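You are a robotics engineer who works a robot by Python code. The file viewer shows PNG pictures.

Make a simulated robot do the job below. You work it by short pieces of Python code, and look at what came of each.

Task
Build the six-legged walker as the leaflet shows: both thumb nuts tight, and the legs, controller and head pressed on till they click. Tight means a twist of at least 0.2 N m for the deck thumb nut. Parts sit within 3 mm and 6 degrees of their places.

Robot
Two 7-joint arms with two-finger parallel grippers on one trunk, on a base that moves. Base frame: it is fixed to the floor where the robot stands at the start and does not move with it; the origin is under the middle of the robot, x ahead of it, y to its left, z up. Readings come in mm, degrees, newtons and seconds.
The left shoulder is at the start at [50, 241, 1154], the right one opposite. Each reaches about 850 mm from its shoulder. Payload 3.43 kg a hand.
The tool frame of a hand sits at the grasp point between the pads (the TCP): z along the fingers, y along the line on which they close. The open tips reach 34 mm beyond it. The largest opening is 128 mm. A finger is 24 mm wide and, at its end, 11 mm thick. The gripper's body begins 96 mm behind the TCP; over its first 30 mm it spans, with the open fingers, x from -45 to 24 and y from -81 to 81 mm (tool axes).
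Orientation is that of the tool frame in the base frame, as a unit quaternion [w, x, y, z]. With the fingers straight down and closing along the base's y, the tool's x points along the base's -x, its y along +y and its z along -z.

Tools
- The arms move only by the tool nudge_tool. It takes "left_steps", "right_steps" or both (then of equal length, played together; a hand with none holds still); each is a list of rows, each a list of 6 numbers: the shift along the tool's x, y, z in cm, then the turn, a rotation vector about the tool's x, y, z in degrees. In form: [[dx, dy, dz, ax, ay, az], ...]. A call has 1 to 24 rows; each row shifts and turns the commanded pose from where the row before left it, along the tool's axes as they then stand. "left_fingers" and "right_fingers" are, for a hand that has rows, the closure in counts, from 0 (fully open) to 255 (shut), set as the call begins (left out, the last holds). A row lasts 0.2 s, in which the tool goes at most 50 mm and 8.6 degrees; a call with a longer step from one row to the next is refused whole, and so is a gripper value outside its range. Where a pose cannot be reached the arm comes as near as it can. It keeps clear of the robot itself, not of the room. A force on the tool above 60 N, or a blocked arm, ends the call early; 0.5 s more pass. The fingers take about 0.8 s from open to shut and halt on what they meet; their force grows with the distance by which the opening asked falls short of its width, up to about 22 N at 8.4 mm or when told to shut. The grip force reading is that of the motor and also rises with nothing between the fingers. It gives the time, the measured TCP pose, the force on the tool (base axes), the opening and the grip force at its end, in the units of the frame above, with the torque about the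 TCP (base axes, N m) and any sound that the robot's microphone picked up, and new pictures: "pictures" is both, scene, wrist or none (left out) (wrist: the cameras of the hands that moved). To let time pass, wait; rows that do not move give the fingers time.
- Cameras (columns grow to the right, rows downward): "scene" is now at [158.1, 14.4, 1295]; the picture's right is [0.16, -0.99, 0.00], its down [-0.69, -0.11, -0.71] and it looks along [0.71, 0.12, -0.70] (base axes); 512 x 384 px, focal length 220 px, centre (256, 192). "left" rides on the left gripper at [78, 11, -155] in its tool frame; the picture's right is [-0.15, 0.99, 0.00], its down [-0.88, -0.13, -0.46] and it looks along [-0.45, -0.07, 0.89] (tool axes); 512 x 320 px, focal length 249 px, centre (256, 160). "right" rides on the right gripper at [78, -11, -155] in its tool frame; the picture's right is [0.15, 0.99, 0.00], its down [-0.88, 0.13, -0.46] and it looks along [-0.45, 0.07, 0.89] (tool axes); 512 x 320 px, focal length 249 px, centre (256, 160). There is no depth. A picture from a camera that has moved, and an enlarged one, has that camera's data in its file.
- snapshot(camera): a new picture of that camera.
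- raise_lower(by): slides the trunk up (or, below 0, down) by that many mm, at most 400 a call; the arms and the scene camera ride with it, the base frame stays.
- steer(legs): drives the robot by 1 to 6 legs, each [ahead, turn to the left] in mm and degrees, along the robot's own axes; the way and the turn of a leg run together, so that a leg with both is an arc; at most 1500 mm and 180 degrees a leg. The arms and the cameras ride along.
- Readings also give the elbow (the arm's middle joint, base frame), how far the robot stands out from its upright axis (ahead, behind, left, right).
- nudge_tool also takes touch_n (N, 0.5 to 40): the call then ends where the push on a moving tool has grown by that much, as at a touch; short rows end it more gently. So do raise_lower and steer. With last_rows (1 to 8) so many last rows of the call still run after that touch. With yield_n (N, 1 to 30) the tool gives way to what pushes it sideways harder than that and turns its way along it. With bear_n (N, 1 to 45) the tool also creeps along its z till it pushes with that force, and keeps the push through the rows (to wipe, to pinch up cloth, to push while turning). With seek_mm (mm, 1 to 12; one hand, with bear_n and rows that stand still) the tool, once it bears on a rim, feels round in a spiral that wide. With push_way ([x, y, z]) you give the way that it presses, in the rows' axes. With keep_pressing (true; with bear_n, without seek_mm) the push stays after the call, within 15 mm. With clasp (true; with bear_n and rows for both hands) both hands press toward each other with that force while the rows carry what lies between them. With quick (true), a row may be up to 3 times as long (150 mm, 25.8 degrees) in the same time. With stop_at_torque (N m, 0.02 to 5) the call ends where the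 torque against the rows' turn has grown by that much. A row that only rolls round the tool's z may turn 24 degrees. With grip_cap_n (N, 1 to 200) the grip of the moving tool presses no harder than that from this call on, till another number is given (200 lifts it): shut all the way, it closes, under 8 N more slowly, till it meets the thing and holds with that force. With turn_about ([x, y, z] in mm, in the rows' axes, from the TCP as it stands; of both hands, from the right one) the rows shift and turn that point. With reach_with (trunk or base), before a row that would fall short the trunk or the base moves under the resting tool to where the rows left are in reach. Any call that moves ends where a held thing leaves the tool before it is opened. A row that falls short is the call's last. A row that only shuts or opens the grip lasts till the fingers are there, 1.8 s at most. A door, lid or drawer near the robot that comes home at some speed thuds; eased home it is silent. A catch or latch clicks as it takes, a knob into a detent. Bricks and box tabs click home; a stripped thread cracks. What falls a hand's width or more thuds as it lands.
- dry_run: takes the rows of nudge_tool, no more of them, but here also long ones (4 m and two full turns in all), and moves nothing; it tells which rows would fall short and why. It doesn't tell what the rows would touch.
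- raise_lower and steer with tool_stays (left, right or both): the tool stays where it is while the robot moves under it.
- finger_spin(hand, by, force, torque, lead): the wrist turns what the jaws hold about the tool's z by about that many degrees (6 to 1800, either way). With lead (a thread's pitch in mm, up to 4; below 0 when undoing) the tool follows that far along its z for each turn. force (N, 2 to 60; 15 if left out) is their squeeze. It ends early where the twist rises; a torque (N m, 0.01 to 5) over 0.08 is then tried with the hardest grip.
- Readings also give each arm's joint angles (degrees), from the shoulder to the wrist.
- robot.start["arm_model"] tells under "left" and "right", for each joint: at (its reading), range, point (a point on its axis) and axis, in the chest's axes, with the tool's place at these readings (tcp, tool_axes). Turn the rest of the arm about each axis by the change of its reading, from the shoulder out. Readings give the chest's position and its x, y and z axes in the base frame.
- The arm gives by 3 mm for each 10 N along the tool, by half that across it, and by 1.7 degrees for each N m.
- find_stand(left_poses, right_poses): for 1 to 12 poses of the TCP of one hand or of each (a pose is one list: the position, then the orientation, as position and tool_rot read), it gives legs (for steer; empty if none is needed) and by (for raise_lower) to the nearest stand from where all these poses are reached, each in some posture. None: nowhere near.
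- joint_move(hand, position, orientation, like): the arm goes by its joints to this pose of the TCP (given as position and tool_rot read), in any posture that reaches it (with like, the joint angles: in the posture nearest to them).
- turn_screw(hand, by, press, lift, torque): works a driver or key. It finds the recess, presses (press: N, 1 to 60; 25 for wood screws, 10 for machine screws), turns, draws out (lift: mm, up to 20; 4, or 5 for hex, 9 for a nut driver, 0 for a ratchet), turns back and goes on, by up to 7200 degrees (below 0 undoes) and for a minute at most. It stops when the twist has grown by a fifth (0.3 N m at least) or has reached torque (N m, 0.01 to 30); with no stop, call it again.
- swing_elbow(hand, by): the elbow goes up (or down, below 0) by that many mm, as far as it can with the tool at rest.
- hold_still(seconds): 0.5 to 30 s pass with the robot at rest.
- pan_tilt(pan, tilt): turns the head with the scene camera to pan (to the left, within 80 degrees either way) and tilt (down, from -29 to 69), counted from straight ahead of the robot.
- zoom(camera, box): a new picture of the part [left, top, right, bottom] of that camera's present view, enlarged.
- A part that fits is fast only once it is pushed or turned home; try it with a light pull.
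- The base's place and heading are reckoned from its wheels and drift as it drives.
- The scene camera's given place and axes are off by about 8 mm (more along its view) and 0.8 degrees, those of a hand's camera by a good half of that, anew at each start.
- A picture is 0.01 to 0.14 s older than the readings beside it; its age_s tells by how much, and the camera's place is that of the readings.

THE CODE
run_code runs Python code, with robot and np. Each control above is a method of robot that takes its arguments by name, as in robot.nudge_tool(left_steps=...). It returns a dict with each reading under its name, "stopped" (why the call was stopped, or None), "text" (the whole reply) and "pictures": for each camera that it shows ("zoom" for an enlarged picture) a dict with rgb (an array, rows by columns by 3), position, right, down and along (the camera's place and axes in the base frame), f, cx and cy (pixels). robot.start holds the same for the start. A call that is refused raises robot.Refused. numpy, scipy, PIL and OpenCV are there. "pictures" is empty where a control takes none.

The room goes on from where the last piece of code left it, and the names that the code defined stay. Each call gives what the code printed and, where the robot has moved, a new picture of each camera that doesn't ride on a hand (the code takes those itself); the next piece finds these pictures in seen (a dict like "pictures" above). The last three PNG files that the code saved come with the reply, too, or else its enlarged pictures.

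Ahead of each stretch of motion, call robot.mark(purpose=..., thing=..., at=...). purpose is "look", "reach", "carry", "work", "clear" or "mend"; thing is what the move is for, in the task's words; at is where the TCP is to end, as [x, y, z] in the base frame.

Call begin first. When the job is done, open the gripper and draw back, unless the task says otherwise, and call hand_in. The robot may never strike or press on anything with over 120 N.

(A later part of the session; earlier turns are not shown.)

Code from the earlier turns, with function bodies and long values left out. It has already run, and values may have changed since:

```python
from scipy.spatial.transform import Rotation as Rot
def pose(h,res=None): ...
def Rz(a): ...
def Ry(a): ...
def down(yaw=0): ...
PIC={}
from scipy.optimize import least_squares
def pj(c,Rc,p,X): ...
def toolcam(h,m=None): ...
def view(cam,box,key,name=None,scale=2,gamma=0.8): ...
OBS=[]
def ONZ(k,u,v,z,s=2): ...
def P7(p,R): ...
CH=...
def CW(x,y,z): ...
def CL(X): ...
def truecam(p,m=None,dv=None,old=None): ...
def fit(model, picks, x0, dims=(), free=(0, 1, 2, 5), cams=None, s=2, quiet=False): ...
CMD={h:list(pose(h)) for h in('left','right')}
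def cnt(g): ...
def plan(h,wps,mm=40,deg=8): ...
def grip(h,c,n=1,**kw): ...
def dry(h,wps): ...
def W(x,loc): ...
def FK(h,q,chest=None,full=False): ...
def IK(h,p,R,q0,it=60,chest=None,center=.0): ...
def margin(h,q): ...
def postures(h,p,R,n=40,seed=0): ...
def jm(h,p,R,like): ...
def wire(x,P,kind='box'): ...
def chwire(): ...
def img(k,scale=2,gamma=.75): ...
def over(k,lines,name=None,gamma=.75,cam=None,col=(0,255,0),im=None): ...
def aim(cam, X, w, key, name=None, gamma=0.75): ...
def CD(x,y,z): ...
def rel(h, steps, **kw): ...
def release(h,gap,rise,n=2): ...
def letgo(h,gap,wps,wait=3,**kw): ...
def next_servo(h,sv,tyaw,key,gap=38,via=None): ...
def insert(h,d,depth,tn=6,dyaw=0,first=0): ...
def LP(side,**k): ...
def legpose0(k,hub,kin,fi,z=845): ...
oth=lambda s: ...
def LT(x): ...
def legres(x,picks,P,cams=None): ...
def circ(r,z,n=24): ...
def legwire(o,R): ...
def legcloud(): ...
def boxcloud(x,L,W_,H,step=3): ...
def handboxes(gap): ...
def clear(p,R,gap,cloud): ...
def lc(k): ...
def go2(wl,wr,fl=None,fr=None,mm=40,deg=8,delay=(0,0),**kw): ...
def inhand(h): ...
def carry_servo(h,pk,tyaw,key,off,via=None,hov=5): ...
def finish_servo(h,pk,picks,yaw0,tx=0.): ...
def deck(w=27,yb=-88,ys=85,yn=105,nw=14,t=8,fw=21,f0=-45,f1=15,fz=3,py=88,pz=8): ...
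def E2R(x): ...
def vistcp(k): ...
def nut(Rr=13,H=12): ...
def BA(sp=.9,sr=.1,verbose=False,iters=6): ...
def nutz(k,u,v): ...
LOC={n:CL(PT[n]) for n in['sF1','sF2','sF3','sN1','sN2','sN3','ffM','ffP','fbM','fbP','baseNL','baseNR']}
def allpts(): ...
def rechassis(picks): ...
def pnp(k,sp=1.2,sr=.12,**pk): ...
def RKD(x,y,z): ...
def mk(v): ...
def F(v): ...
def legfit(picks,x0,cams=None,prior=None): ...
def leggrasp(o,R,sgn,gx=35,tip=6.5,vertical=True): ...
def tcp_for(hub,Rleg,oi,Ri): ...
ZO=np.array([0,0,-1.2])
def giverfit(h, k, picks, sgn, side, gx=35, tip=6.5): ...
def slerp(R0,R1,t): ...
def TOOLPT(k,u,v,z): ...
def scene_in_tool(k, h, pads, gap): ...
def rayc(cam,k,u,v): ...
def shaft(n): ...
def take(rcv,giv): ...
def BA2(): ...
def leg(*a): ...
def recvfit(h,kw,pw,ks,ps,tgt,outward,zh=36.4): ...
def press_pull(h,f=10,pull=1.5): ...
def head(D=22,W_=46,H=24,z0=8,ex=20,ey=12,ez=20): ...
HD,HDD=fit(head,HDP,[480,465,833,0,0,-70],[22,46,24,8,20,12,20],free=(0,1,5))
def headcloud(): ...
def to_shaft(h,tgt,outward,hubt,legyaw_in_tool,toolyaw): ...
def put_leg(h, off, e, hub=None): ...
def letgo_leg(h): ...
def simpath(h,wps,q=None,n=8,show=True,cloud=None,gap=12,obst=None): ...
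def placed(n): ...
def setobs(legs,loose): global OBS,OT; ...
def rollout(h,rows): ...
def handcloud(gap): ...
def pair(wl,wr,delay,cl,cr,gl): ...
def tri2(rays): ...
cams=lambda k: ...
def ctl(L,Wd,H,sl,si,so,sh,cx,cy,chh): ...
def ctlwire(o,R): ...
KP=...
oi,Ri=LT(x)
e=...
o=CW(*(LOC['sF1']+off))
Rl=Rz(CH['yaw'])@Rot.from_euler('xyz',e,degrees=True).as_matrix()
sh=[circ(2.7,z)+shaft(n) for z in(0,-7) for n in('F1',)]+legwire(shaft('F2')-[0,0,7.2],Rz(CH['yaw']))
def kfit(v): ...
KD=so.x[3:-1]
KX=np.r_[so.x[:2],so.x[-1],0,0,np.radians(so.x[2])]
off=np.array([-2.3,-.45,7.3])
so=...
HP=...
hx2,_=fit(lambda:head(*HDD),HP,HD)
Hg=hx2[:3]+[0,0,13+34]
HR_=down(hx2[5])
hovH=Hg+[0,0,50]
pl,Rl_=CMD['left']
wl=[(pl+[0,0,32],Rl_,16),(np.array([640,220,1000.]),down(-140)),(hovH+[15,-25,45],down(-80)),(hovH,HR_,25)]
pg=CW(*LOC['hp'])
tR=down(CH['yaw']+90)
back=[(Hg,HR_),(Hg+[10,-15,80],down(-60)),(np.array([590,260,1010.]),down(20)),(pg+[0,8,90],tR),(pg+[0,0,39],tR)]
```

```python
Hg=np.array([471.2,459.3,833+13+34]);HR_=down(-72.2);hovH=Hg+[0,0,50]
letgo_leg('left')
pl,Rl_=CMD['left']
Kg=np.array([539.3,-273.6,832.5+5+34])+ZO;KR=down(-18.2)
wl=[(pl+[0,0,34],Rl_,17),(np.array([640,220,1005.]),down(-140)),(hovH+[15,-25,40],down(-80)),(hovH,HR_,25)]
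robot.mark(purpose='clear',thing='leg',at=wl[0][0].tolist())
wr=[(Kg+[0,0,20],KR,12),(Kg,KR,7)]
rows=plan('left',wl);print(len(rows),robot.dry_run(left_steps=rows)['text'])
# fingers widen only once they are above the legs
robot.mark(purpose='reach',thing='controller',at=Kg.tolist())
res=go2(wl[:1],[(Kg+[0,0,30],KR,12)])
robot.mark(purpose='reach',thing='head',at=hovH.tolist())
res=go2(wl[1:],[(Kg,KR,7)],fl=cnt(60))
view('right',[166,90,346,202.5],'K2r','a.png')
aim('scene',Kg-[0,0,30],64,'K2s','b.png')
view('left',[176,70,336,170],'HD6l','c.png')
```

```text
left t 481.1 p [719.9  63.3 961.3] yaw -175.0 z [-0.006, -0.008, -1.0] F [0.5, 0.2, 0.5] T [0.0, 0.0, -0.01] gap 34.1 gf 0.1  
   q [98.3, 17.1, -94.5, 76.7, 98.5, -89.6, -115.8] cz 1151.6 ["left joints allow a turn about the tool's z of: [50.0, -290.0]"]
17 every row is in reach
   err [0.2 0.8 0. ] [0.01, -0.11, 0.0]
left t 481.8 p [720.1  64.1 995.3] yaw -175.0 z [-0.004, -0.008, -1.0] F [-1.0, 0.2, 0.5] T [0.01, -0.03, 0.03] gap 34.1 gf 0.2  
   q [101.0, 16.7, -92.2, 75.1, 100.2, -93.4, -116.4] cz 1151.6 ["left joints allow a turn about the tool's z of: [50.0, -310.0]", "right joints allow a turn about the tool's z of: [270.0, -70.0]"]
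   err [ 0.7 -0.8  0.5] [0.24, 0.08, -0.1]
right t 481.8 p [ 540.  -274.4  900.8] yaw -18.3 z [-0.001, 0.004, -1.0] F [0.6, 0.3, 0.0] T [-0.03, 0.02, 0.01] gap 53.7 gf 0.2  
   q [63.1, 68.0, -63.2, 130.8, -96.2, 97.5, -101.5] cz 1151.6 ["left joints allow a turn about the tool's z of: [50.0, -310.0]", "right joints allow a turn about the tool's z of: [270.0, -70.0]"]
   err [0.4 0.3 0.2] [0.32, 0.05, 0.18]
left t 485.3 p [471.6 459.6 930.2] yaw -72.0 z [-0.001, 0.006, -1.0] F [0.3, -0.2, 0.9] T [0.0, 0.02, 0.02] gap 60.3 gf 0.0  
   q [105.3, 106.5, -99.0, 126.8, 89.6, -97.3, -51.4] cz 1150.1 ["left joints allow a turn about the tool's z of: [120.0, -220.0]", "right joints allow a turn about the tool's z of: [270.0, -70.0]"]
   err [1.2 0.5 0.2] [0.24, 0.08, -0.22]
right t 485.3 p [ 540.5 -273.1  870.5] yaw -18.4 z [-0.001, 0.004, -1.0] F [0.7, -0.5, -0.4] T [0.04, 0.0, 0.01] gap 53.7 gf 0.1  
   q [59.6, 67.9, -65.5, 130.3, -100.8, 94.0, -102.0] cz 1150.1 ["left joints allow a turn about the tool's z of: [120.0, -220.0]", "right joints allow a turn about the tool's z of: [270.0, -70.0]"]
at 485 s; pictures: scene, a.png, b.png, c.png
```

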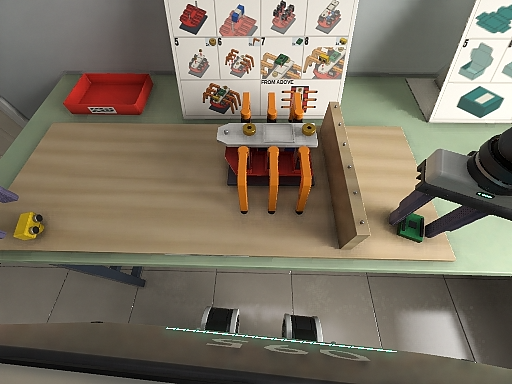

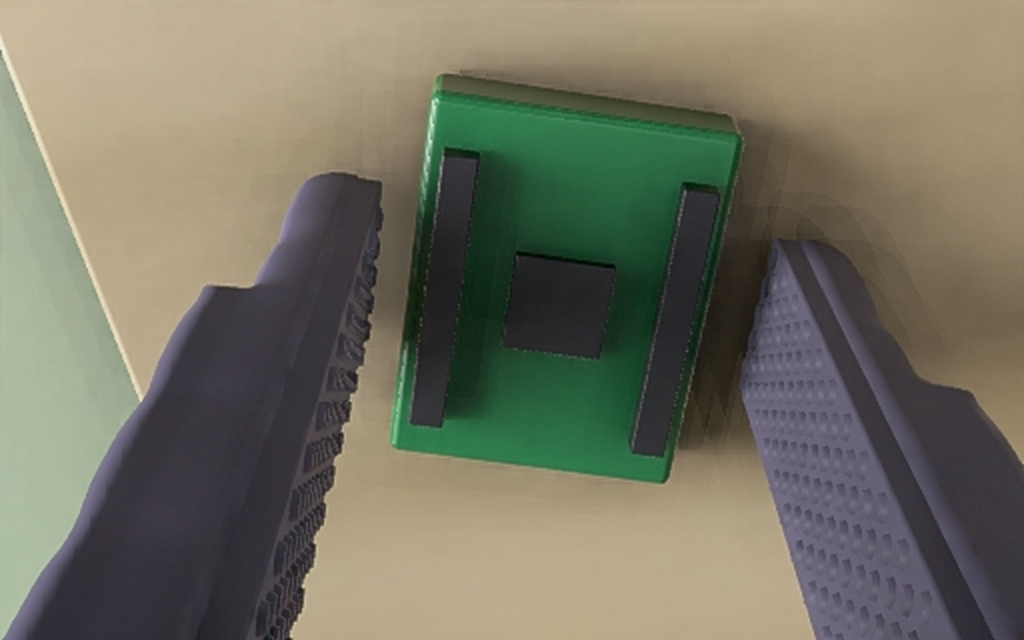

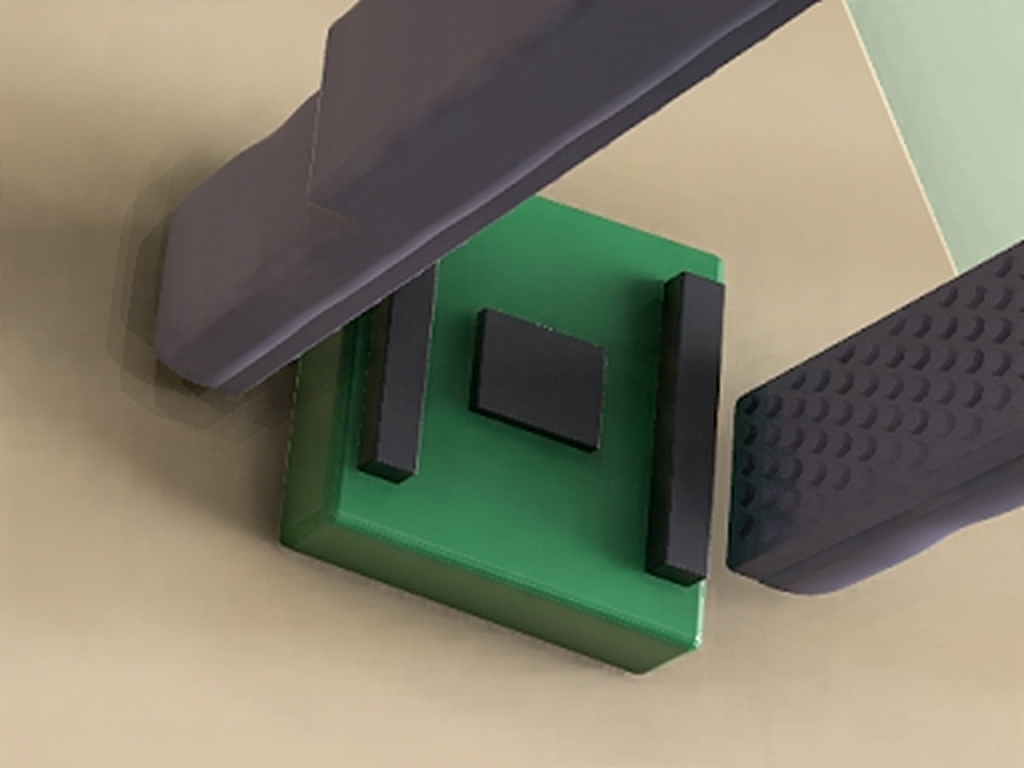

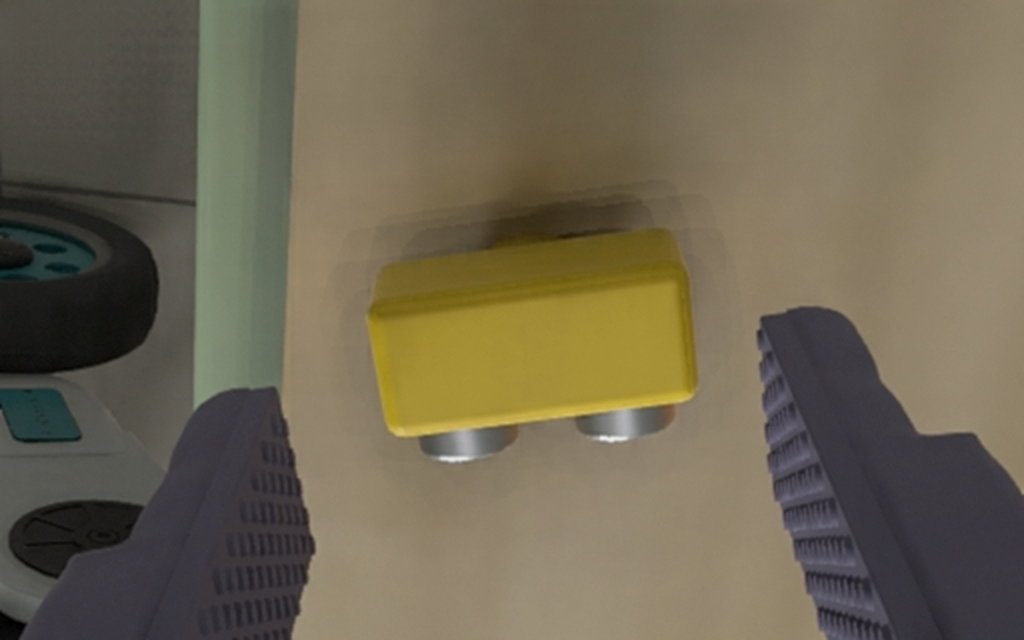

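```python
cs=scene_in_tool('K2s','right',{(1,-1):(727,568),(-1,-1):(736,400),(1,1):(243,394)},53.7)
pk={'K2r':dict(tNR=(433,90),tNL=(743,135),tFL=(668,485),tFR=(390,448),oNR=(444,154),iNR=(479,157),iFR=(443,427),oFR=(410,423),iNL=(683,189),oNL=(719,194),oFL=(663,457),iFL=(631,453),cNR=(516,255),cNL=(615,268),cFL=(600,359),cFR=(502,348)),
'K2s':dict(tFR=(724,256),tNR=(701,648),tNL=(338,517),bNL=(279,541),bNR=(638,677),iNL=(415,473),oNL=(376,459),iFR=(682,273),oFR=(724,285),oNR=(705,577),iNR=(665,563),cFL=(485,309),cFR=(606,350),cNR=(599,447),cNL=(477,406))}
cams=lambda k:cs if k=='K2s' else toolcam('right')
so=least_squares(lambda v:legres(np.r_[v[:3],Rot.from_matrix(Ry(180)@Rz(v[3])).as_rotvec()],pk,ctl(*KD),cams),[0,0,39,0],loss='soft_l1',f_scale=3);print('ctl in tool',so.x,so.fun.round().tolist())
HP['HD6l']=dict(tBL=(688,268),tBR=(367,312),tFL=(697,398),tFR=(391,437),bBL=(671,227),bBR=(379,266))
hx,hd=fit(head,HP,HD,HDD)
hx3,_=fit(lambda:head(*hd),{'HD6l':HP['HD6l']},hx,free=(0,1,5))
over('HD6l',wire(hx,head(*hd))+[circ(r,0)+hx[:3] for r in(9.5,11)],'a.png');over('HD5',wire(hx,head(*hd))+[circ(11,z)+hx[:3] for z in(0,6)],'b.png')
```

```text
scene shift [-1.3  0.6  0.1] [-2.0, -1.0, -1.0, -3.0, 4.0, 3.0]
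ctl in tool [ 0.1 -1.4 39.7  0.2] [3.0, 4.0, -1.0, 3.0, -2.0, -1.0, 3.0, 1.0, 0.0, 1.0, -1.0, 2.0, -1.0, -1.0, 1.0, -1.0, 3.0, -0.0, -0.0, -0.0, -1.0, -2.0, 1.0, -2.0, 1.0, 1.0, 0.0, 1.0, -1.0, -2.0, 1.0, -4.0, -0.0, 2.0, 1.0, -2.0, -4.0, -3.0, 0.0, 6.0, -0.0, -1.0, 1.0, 1.0, 0.0, 1.0, 1.0, -0.0, -2.0, 1.0, 1.0, -0.0, 0.0, -1.0, 2.0, 0.0, 0.0, 0.0, 0.0, -0.0, 1.0, -1.0]
pose [471.51, 458.85, 834.81, 0.0, 0.0, -72.31] dims [19.28, 46.41, 22.36, 7.93, 16.76, 12.65, 18.5] res [3, -3, 1, -10, -2, -3, 1, -7, 0, 2, 1, -4, -1, 0, 1, 0, -10, -2, -6, -1, -6, -6, -6, -4, -6, 0, -6, 2]
pose [472.53, 458.8, 834.81, 0.0, 0.0, -72.7] dims [] res [-2, 1, 1, 0, 0, -4, 0, -3, 1, 2, 0, 3]
at 485 s; pictures: a.png, b.png
```

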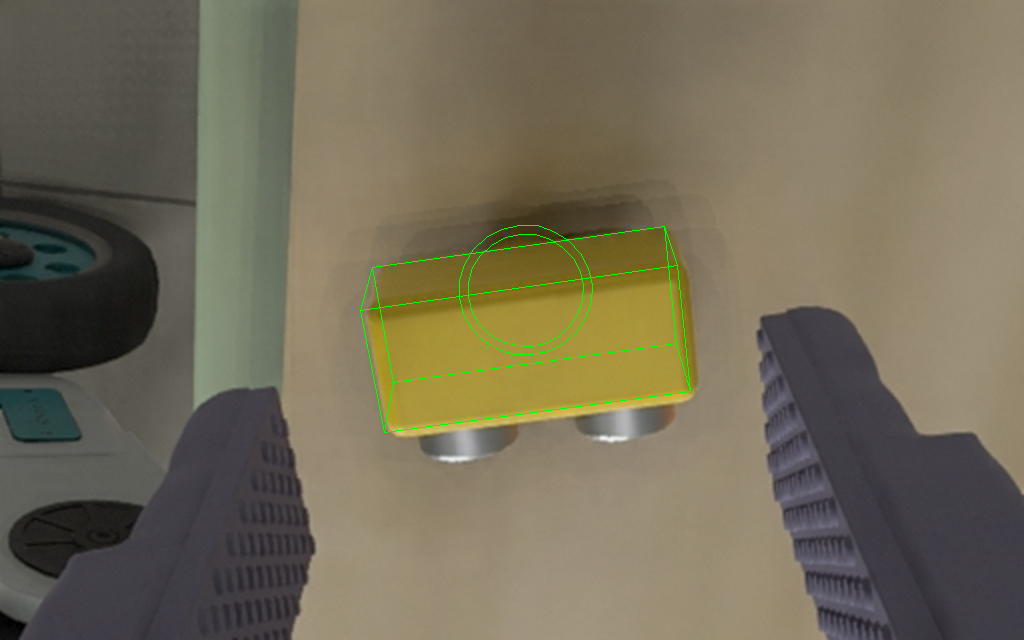

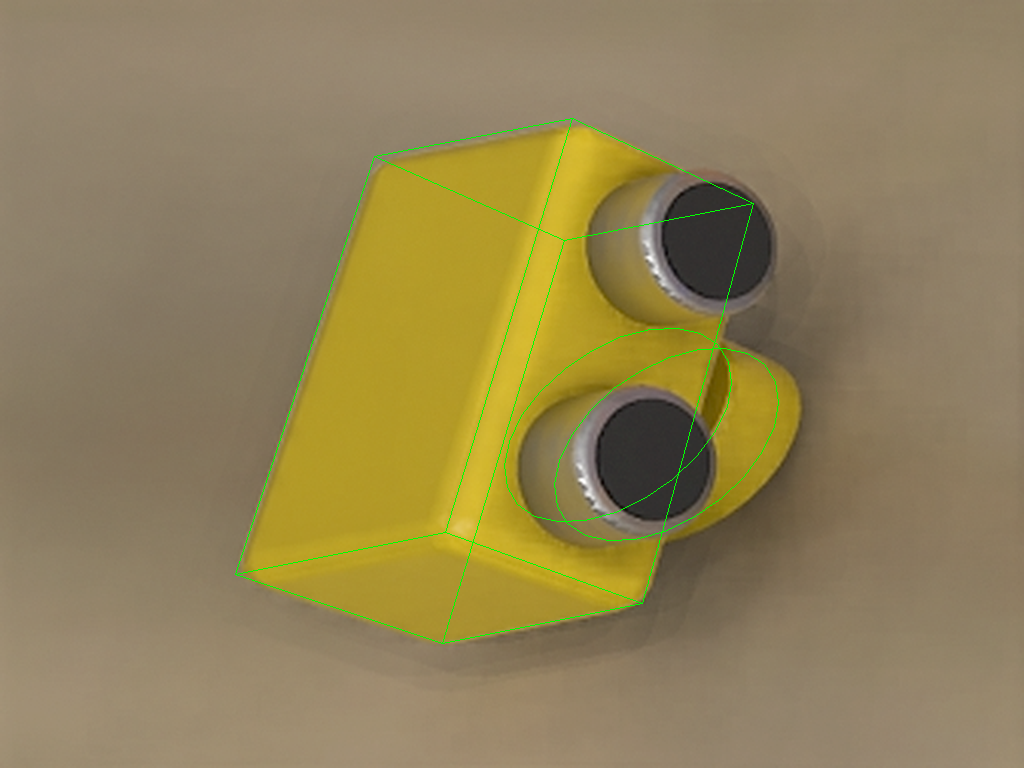

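```python
aim('scene',[471.4,455,842],30,'HD7','a.png',gamma=.7)
view('left',[226,96,290,136],'HD7l','b.png',gamma=.6)
print([(k,p['cam']) for k,p in PIC.items() if 'HD' in k or k.startswith('Hd') or k.lower().startswith('head')])
```

```text
[('HD5', 'scene'), ('HD6l', 'left'), ('HD7', 'scene'), ('HD7l', 'left')]
at 485 s; pictures: a.png, b.png
```

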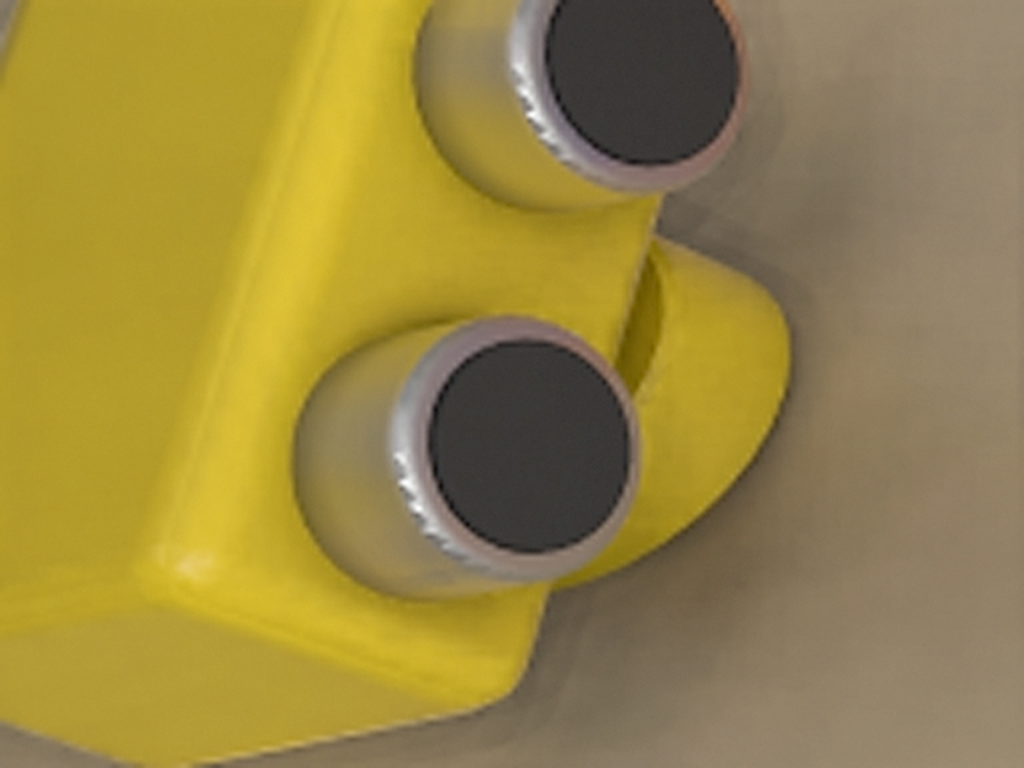

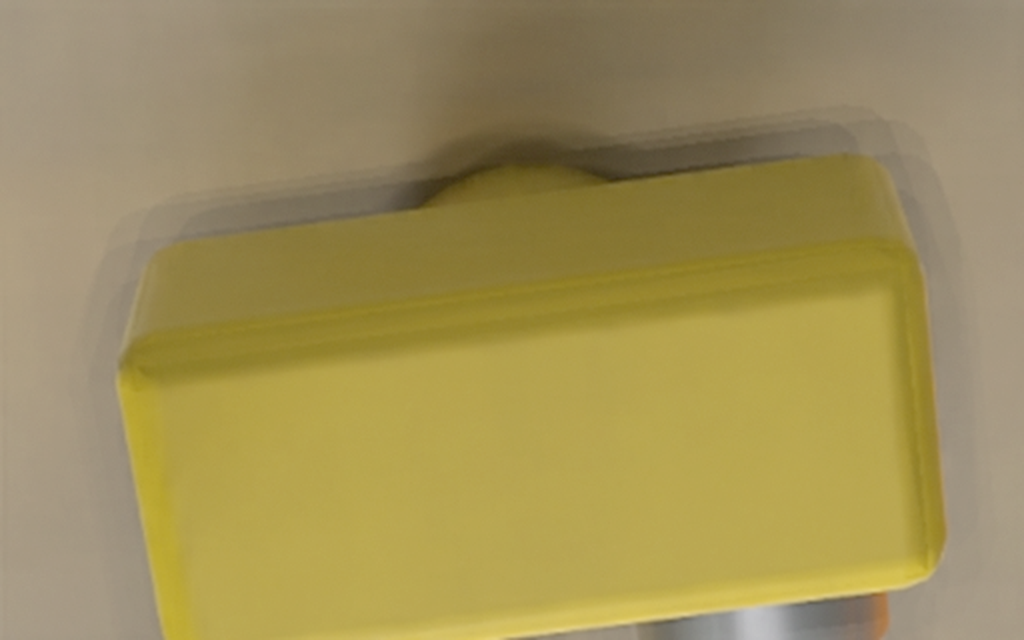

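```python
from scipy.spatial import ConvexHull
_s=np.array([[np.cos(a)*np.cos(b),np.sin(a)*np.cos(b),np.sin(b)] for a in np.linspace(0,np.pi/2,7) for b in np.linspace(0,np.pi/2,7)])
def rbox(D,Wd,H,z0,r):
    return np.vstack([(np.array([D/2-r,Wd/2-r,H/2-r])+_s*r)*[a,b,c]+[0,0,z0+H/2] for a in(1,-1) for b in(1,-1) for c in(1,-1)])
def ring(r,z,x=0,n=48):a=np.linspace(0,2*np.pi,n+1);return np.c_[x+r*np.cos(a),r*np.sin(a),np.full(n+1,z)]
def hulld(cam,k,X,uv):
    P=pj(cam[0],cam[1],PIC[k],X)*2;h=ConvexHull(P);return (np.array(uv,float)@h.equations[:,:2].T+h.equations[:,2]).max(1)
def hullline(cam,k,X):
    P=pj(cam[0],cam[1],PIC[k],X)*2;h=ConvexHull(P);return X[np.r_[h.vertices,h.vertices[0]]]
SB={'HD5':[(400,160),(470,146),(550,129),(610,137),(660,161),(360,205),(310,355),(260,510),(245,567),(290,597),(370,623),(445,643),(520,628),(600,610),(642,595),(655,560)],
'HD7':[(655,220),(640,290),(620,345),(547,600),(530,660),(440,717),(300,745),(160,767),(60,742)],
'HD7l':[(200,239),(400,212),(620,182),(840,155),(890,180),(915,250),(935,400),(945,530),(900,588),(700,612),(500,636),(160,620),(135,480),(118,375),(140,295)]}
SN={'HD7':[(665,242),(710,262),(755,282),(785,320),(790,355),(780,400),(750,460),(700,515),(640,560),(580,586)],'HD7l':[(425,207),(460,178),(515,166),(570,168),(605,182)]}
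ST={'HD7':[(655,255),(664,300),(657,345),(640,385)]}
def hres(v):
    D,Wd,H,z0,r,xn,rn=v[:7];out=[]
    for k in SB:
        o=np.r_[v[7:9],833]+(v[10:13] if k=='HD7l' else v[13:16] if k=='HD7' else 0);R=Rz(v[9]);cam=truecam(PIC[k])
        out.append(hulld(cam,k,rbox(D,Wd,H,z0,r)@R.T+o,SB[k]))
        if k in SN:out.append(hulld(cam,k,np.vstack([ring(rn,0,xn),ring(rn,z0,xn)])@R.T+o,SN[k]))
        if k in ST:out.append(hulld(cam,k,ring(rn,z0,xn)@R.T+o,ST[k]))
    return np.r_[np.concatenate(out),v[10:13]/1.5*2,v[13:16]/.3*2]
so=least_squares(hres,np.r_[19.3,46.4,22.4,9,2,1,10,471.5,459,-72.3,np.zeros(6)],loss='soft_l1',f_scale=3,diff_step=None,x_scale=1.);HV=so.x;print(np.round(so.x,2).tolist(),so.fun.round().astype(int).tolist())
print('sd',np.round(np.sqrt(np.diag(np.linalg.inv(so.jac.T@so.jac)))*2,2).tolist())
```

```text
[22.07, 47.82, 23.14, 8.99, 3.06, 0.8, 10.84, 471.39, 458.99, -72.71, 1.18, -0.62, -0.33, 0.06, -0.2, -0.09] [-1, -1, 1, -1, -2, 2, 2, -1, -3, 0, -1, 1, 0, -2, 0, 0, -1, 4, 0, 0, 1, 2, 3, -1, 0, 1, 0, 2, 2, 0, -2, -1, -1, 2, 1, 1, -2, -2, -1, 1, 1, 1, -2, 0, -1, 1, 0, 1, 0, -2, 2, 1, 0, -4, -3, 2, -1, 0, -1, 2, -1, 0, 0, -1, -1]
sd [0.27, 0.26, 0.29, 0.11, 0.37, 0.09, 0.07, 0.08, 0.21, 0.17, 0.12, 0.29, 0.87, 0.11, 0.25, 0.23]
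at 485 s; pictures: none, as the robot has not moved
```

```python
robot.mark(purpose='reach',thing='controller',at=CMD['right'][0].tolist())
res=grip('right',255)
view('right',[166,90,346,202.5],'K3r','a.png')
aim('scene',Kg-[0,0,30],64,'K3s','b.png')
aim('scene',CW(0,-11.7,36),48,'FRs','c.png')
```

```text
right t 486.4 p [ 540.4 -272.9  870.5] yaw -18.3 z [-0.001, 0.004, -1.0] F [-0.1, 0.1, -0.2] T [-0.02, 0.0, 0.01] gap 41.0 gf 21.6  
   q [59.6, 67.9, -65.5, 130.3, -100.8, 94.0, -101.9] cz 1150.1 ["right joints allow a turn about the tool's z of: [270.0, -70.0]"]
at 486 s; pictures: scene, a.png, b.png, c.png
```

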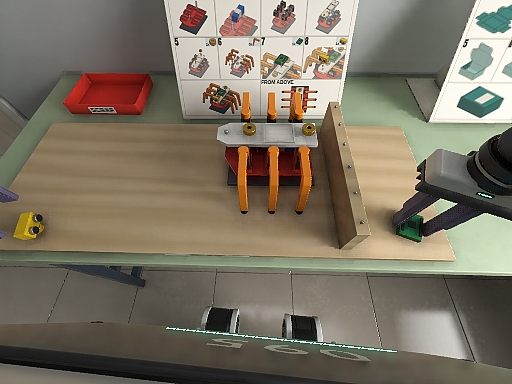

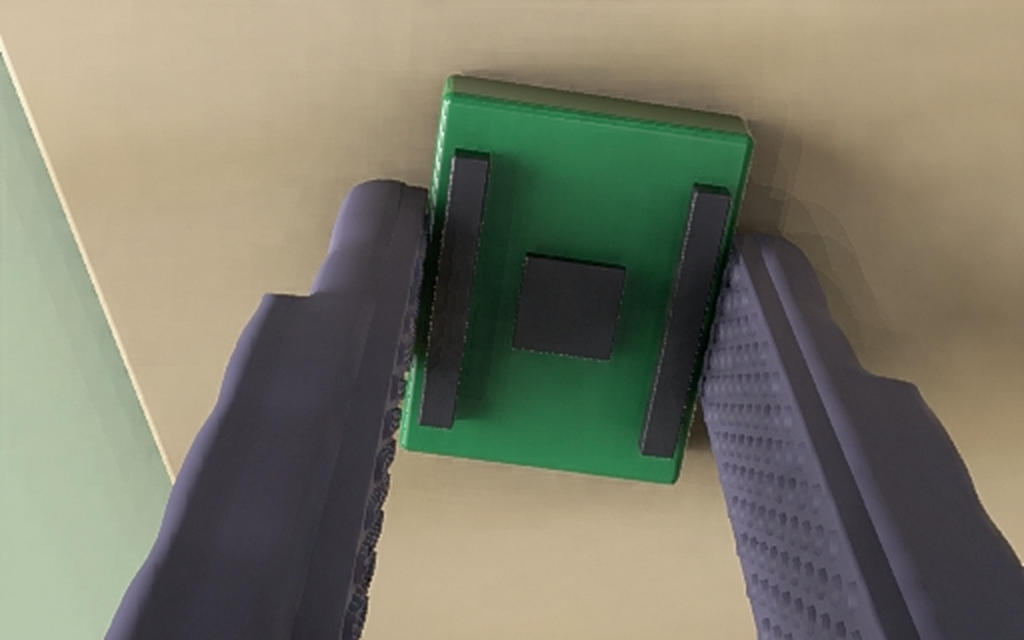

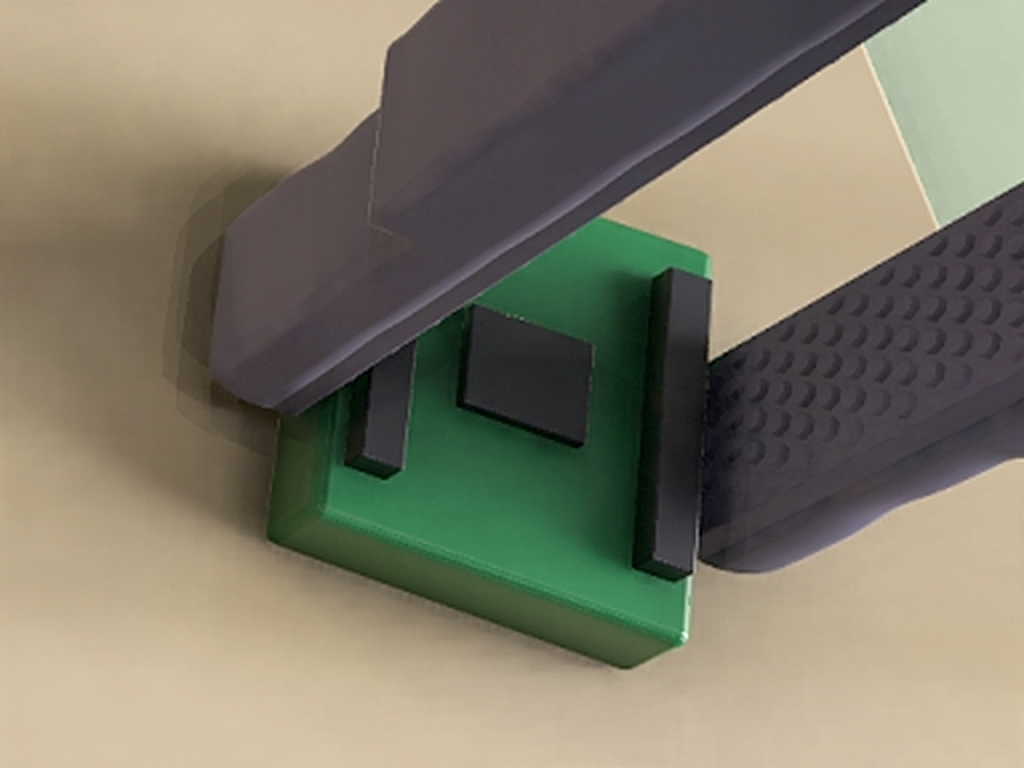

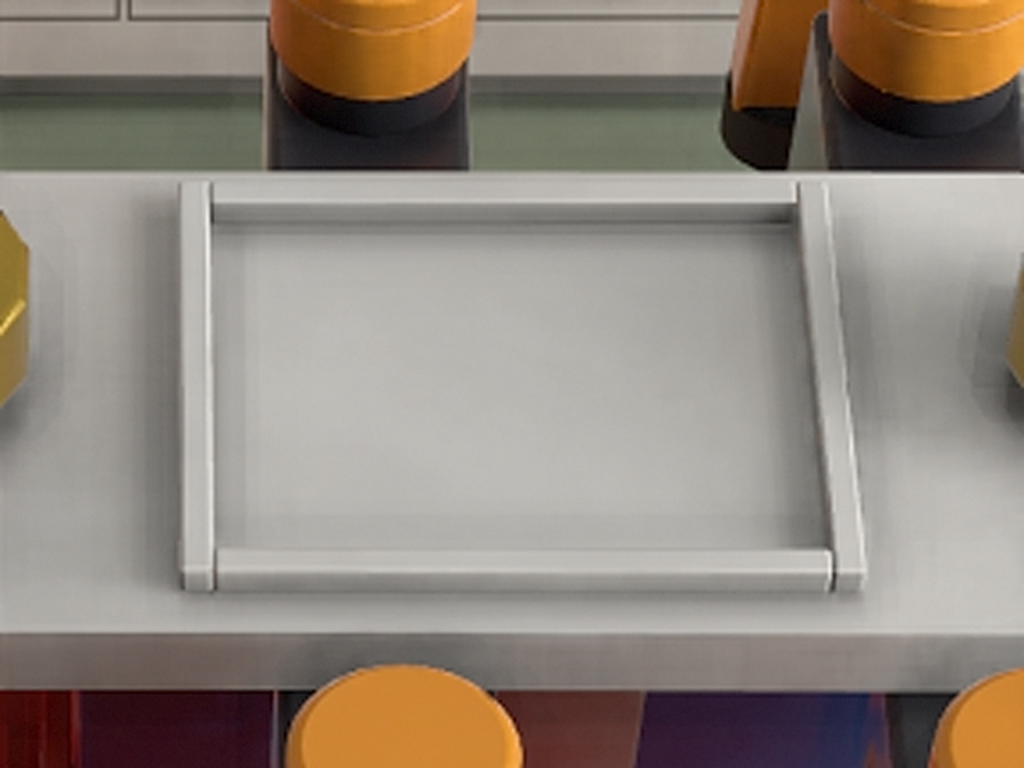

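```python
cs=scene_in_tool('K3s','right',{(1,-1):(698,559),(1,1):(295,414)},41.0)
pk={'K3r':dict(tNR=(443,91),tNL=(753,136),tFL=(678,486),tFR=(400,449),oNR=(455,155),iNR=(490,158),iFR=(453,428),oFR=(420,424),iNL=(693,191),oNL=(730,196),oFL=(673,458),iFL=(641,454),cNR=(526,256),cNL=(625,269),cFL=(610,360),cFR=(512,349)),
'K3s':dict(tFR=(711,252),tNR=(688,644),tNL=(326,513),bNL=(267,537),bNR=(625,672),iNL=(403,469),oNL=(363,455),iFR=(668,268),oFR=(711,281),oNR=(692,573),iNR=(652,559),cFL=(473,305),cFR=(594,346),cNR=(586,443),cNL=(465,402))}
cams=lambda k:cs if k=='K3s' else toolcam('right')
so=least_squares(lambda v:legres(np.r_[v[:3],Rot.from_matrix(Ry(180)@Rz(v[3])).as_rotvec()],pk,ctl(*KD),cams),[0,0,39,0],loss='soft_l1',f_scale=3);print('ctl in tool',np.round(so.x,2).tolist(),so.fun.round().tolist())
KT=so.x.copy()
pnp('FRs',ffP=(180,183),ffM=(182,571),fbP=(827,183),fbM=(865,572))
print('inner',[np.round(CL(ONZ('FRs',u,v,CH['cz']+37)),1).tolist() for u,v in((212,203),(215,548),(799,203),(829,549))])
FC=np.array([-0.35,-11.75,34.3])
tR=down(CH['yaw']-90-KT[3]);tp=CW(FC[0],FC[1],41)-tR@KT[:3]+ZO
p,R=CMD['right']
wr=[(p+[0,0,25],R,13),(p+[15,15,125],down(-30)),(tp+[-15,-40,45],down(-80)),(tp+[0,0,30],tR,25),(tp,tR,15)]
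KC=boxcloud(53,41,15.5) if False else np.array([[a,b,c] for a in np.linspace(-26.5,26.5,8) for b in np.linspace(-20.4,20.4,6) for c in(0,12)])@(Ry(180)).T+KT[:3]
simpath('right',wr,cloud=KC,obst=OBS,gap=41);dry('right',wr)
Hg=np.array([472.5,458.6,880.])+ZO;HR_=down(-72.6)
wl=[(Hg+[0,0,25],HR_,13),(Hg,HR_,9)]
robot.mark(purpose='carry',thing='controller',at=tp.tolist())
res=go2(wl,wr)
view('right',[166,90,346,202.5],'K4r','a.png')
aim('scene',CW(0,-11.7,42),64,'K4s','b.png')
view('left',[176,90,336,190],'HD8l','c.png')
```

```text
scene shift [-2.2  1.2  1.8] [-17.0, -7.0, 17.0, 7.0]
ctl in tool [-0.95, 0.37, 41.72, 0.18] [5.0, 9.0, -2.0, 8.0, -3.0, -1.0, 5.0, 1.0, 2.0, 5.0, 1.0, 7.0, 1.0, -0.0, 3.0, -0.0, 2.0, 3.0, -2.0, 2.0, -2.0, -2.0, 0.0, -2.0, 2.0, 3.0, 1.0, 4.0, -1.0, -0.0, 2.0, -2.0, -0.0, 3.0, 2.0, -1.0, -4.0, -2.0, 1.0, 7.0, 0.0, 1.0, 1.0, 2.0, 1.0, 2.0, 2.0, 2.0, -2.0, 2.0, 1.0, 0.0, 0.0, -0.0, 1.0, 2.0, -1.0, 2.0, 0.0, 1.0, 1.0, -0.0]
FRs dv [-2.02, 0.07, 0.58, 0.02, -0.04, -0.01] res [1, -4, -2, 3, -1, -1, 1, 2]
inner [[21.2, 15.8, 37.0], [-22.0, 15.8, 37.0], [21.4, -39.3, 37.0], [-21.9, -39.1, 37.0]]
right [85.0, 70.0, -90.0, 131.0, -94.0, 88.0, -101.0] err 0.0 elbow [376.0, -525.0, 1144.0] margin 13 hand clr 66.1 load clr 93.2
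right [109.0, 64.0, -95.0, 126.0, -76.0, 95.0, -88.0] err 0.0 elbow [396.0, -512.0, 1201.0] margin 18 hand clr 79.6 load clr 81.6
right [112.0, 18.0, -101.0, 89.0, -69.0, 87.0, -31.0] err 0.0 elbow [531.0, -316.0, 1265.0] margin 28 hand clr 37.5 load clr 30.7
right [109.0, 10.0, -101.0, 80.0, -70.0, 86.0, -26.0] err 0.0 elbow [544.0, -275.0, 1252.0] margin 29 hand clr 28.5 load clr 20.8
right [105.0, 10.0, -101.0, 82.0, -74.0, 85.0, -25.0] err 0.0 elbow [549.0, -277.0, 1232.0] margin 30 hand clr -1.5 load clr 1.7
every row is in reach
   err [-0.7  0.7  1. ] [0.0, 0.0, 0.1]
left t 490.2 p [471.8 459.3 879.8] yaw -72.5 z [0.0, 0.0, -1.0] F [0.2, 0.0, -0.2] T [0.03, -0.02, -0.02] gap 60.3 gf 0.0  
   q [101.8, 106.4, -106.9, 125.9, 84.1, -87.4, -52.5] cz 1150.4 ["left joints allow a turn about the tool's z of: [120.0, -220.0]", "right joints allow a turn about the tool's z of: [220.0, -150.0]"]
   err [ 0.5  0.8 -0.4] [-0.33, 0.15, -0.04]
right t 490.2 p [674.   -3.1 974. ] yaw -86.0 z [-0.003, -0.006, -1.0] F [0.4, 0.4, 0.3] T [0.02, 0.04, -0.02] gap 41.0 gf 22.1  
   q [95.2, 10.6, -86.2, 81.5, -85.6, 95.7, -22.6] cz 1150.4 ["left joints allow a turn about the tool's z of: [120.0, -220.0]", "right joints allow a turn about the tool's z of: [220.0, -150.0]"]
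at 490 s; pictures: scene, a.png, b.png, c.png
```

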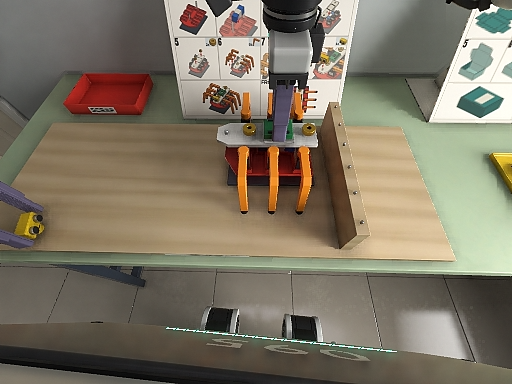

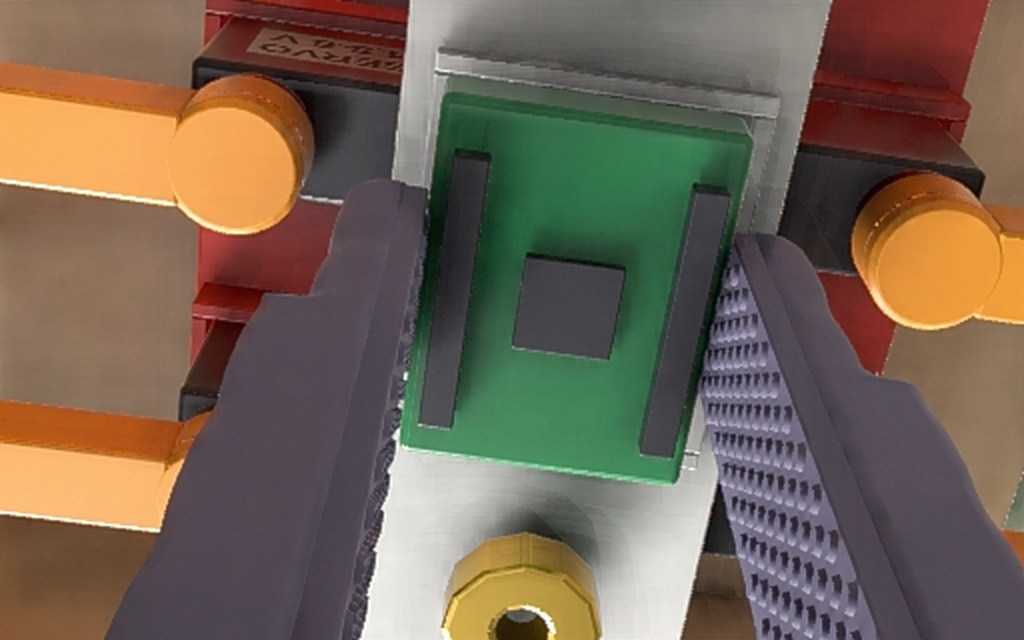

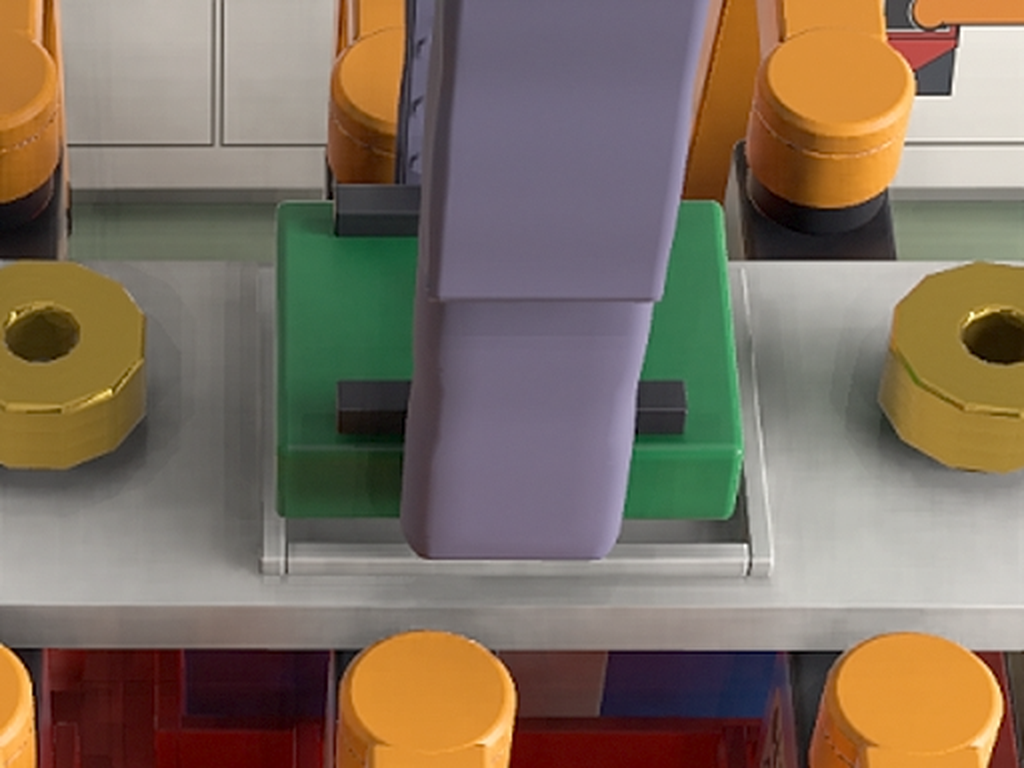

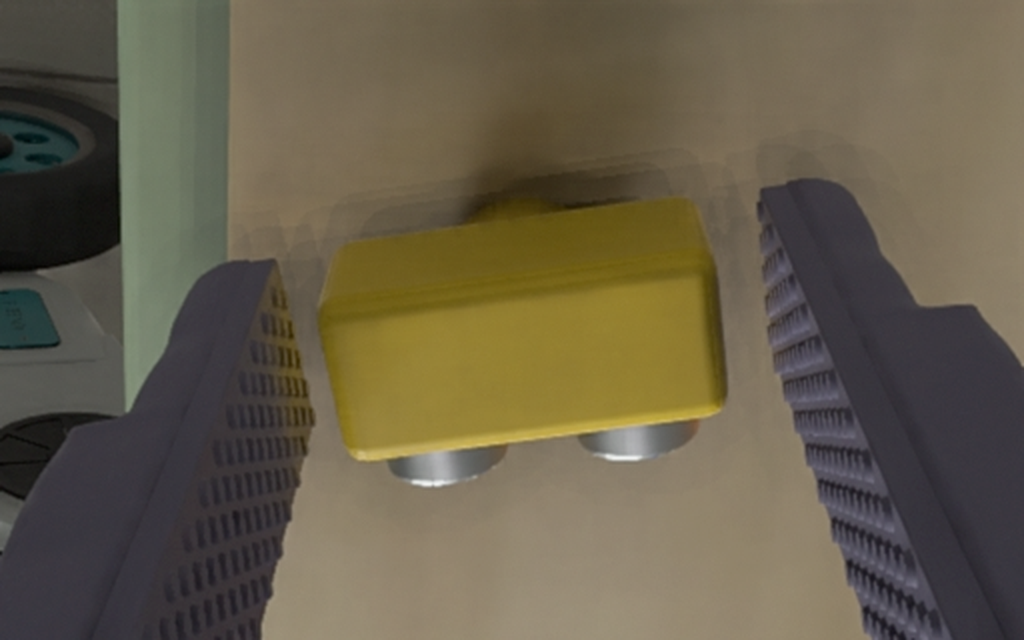

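```python
view('right',[232,92,312,142],'K4r2','a.png',gamma=1.1)
view('right',[226,148,306,198],'K4r3','b.png',gamma=1.1)
aim('scene',CW(-8,-11.7,42),40,'K4s2','c.png',gamma=1.)
```

```text
at 490 s; pictures: a.png, b.png, c.png
```

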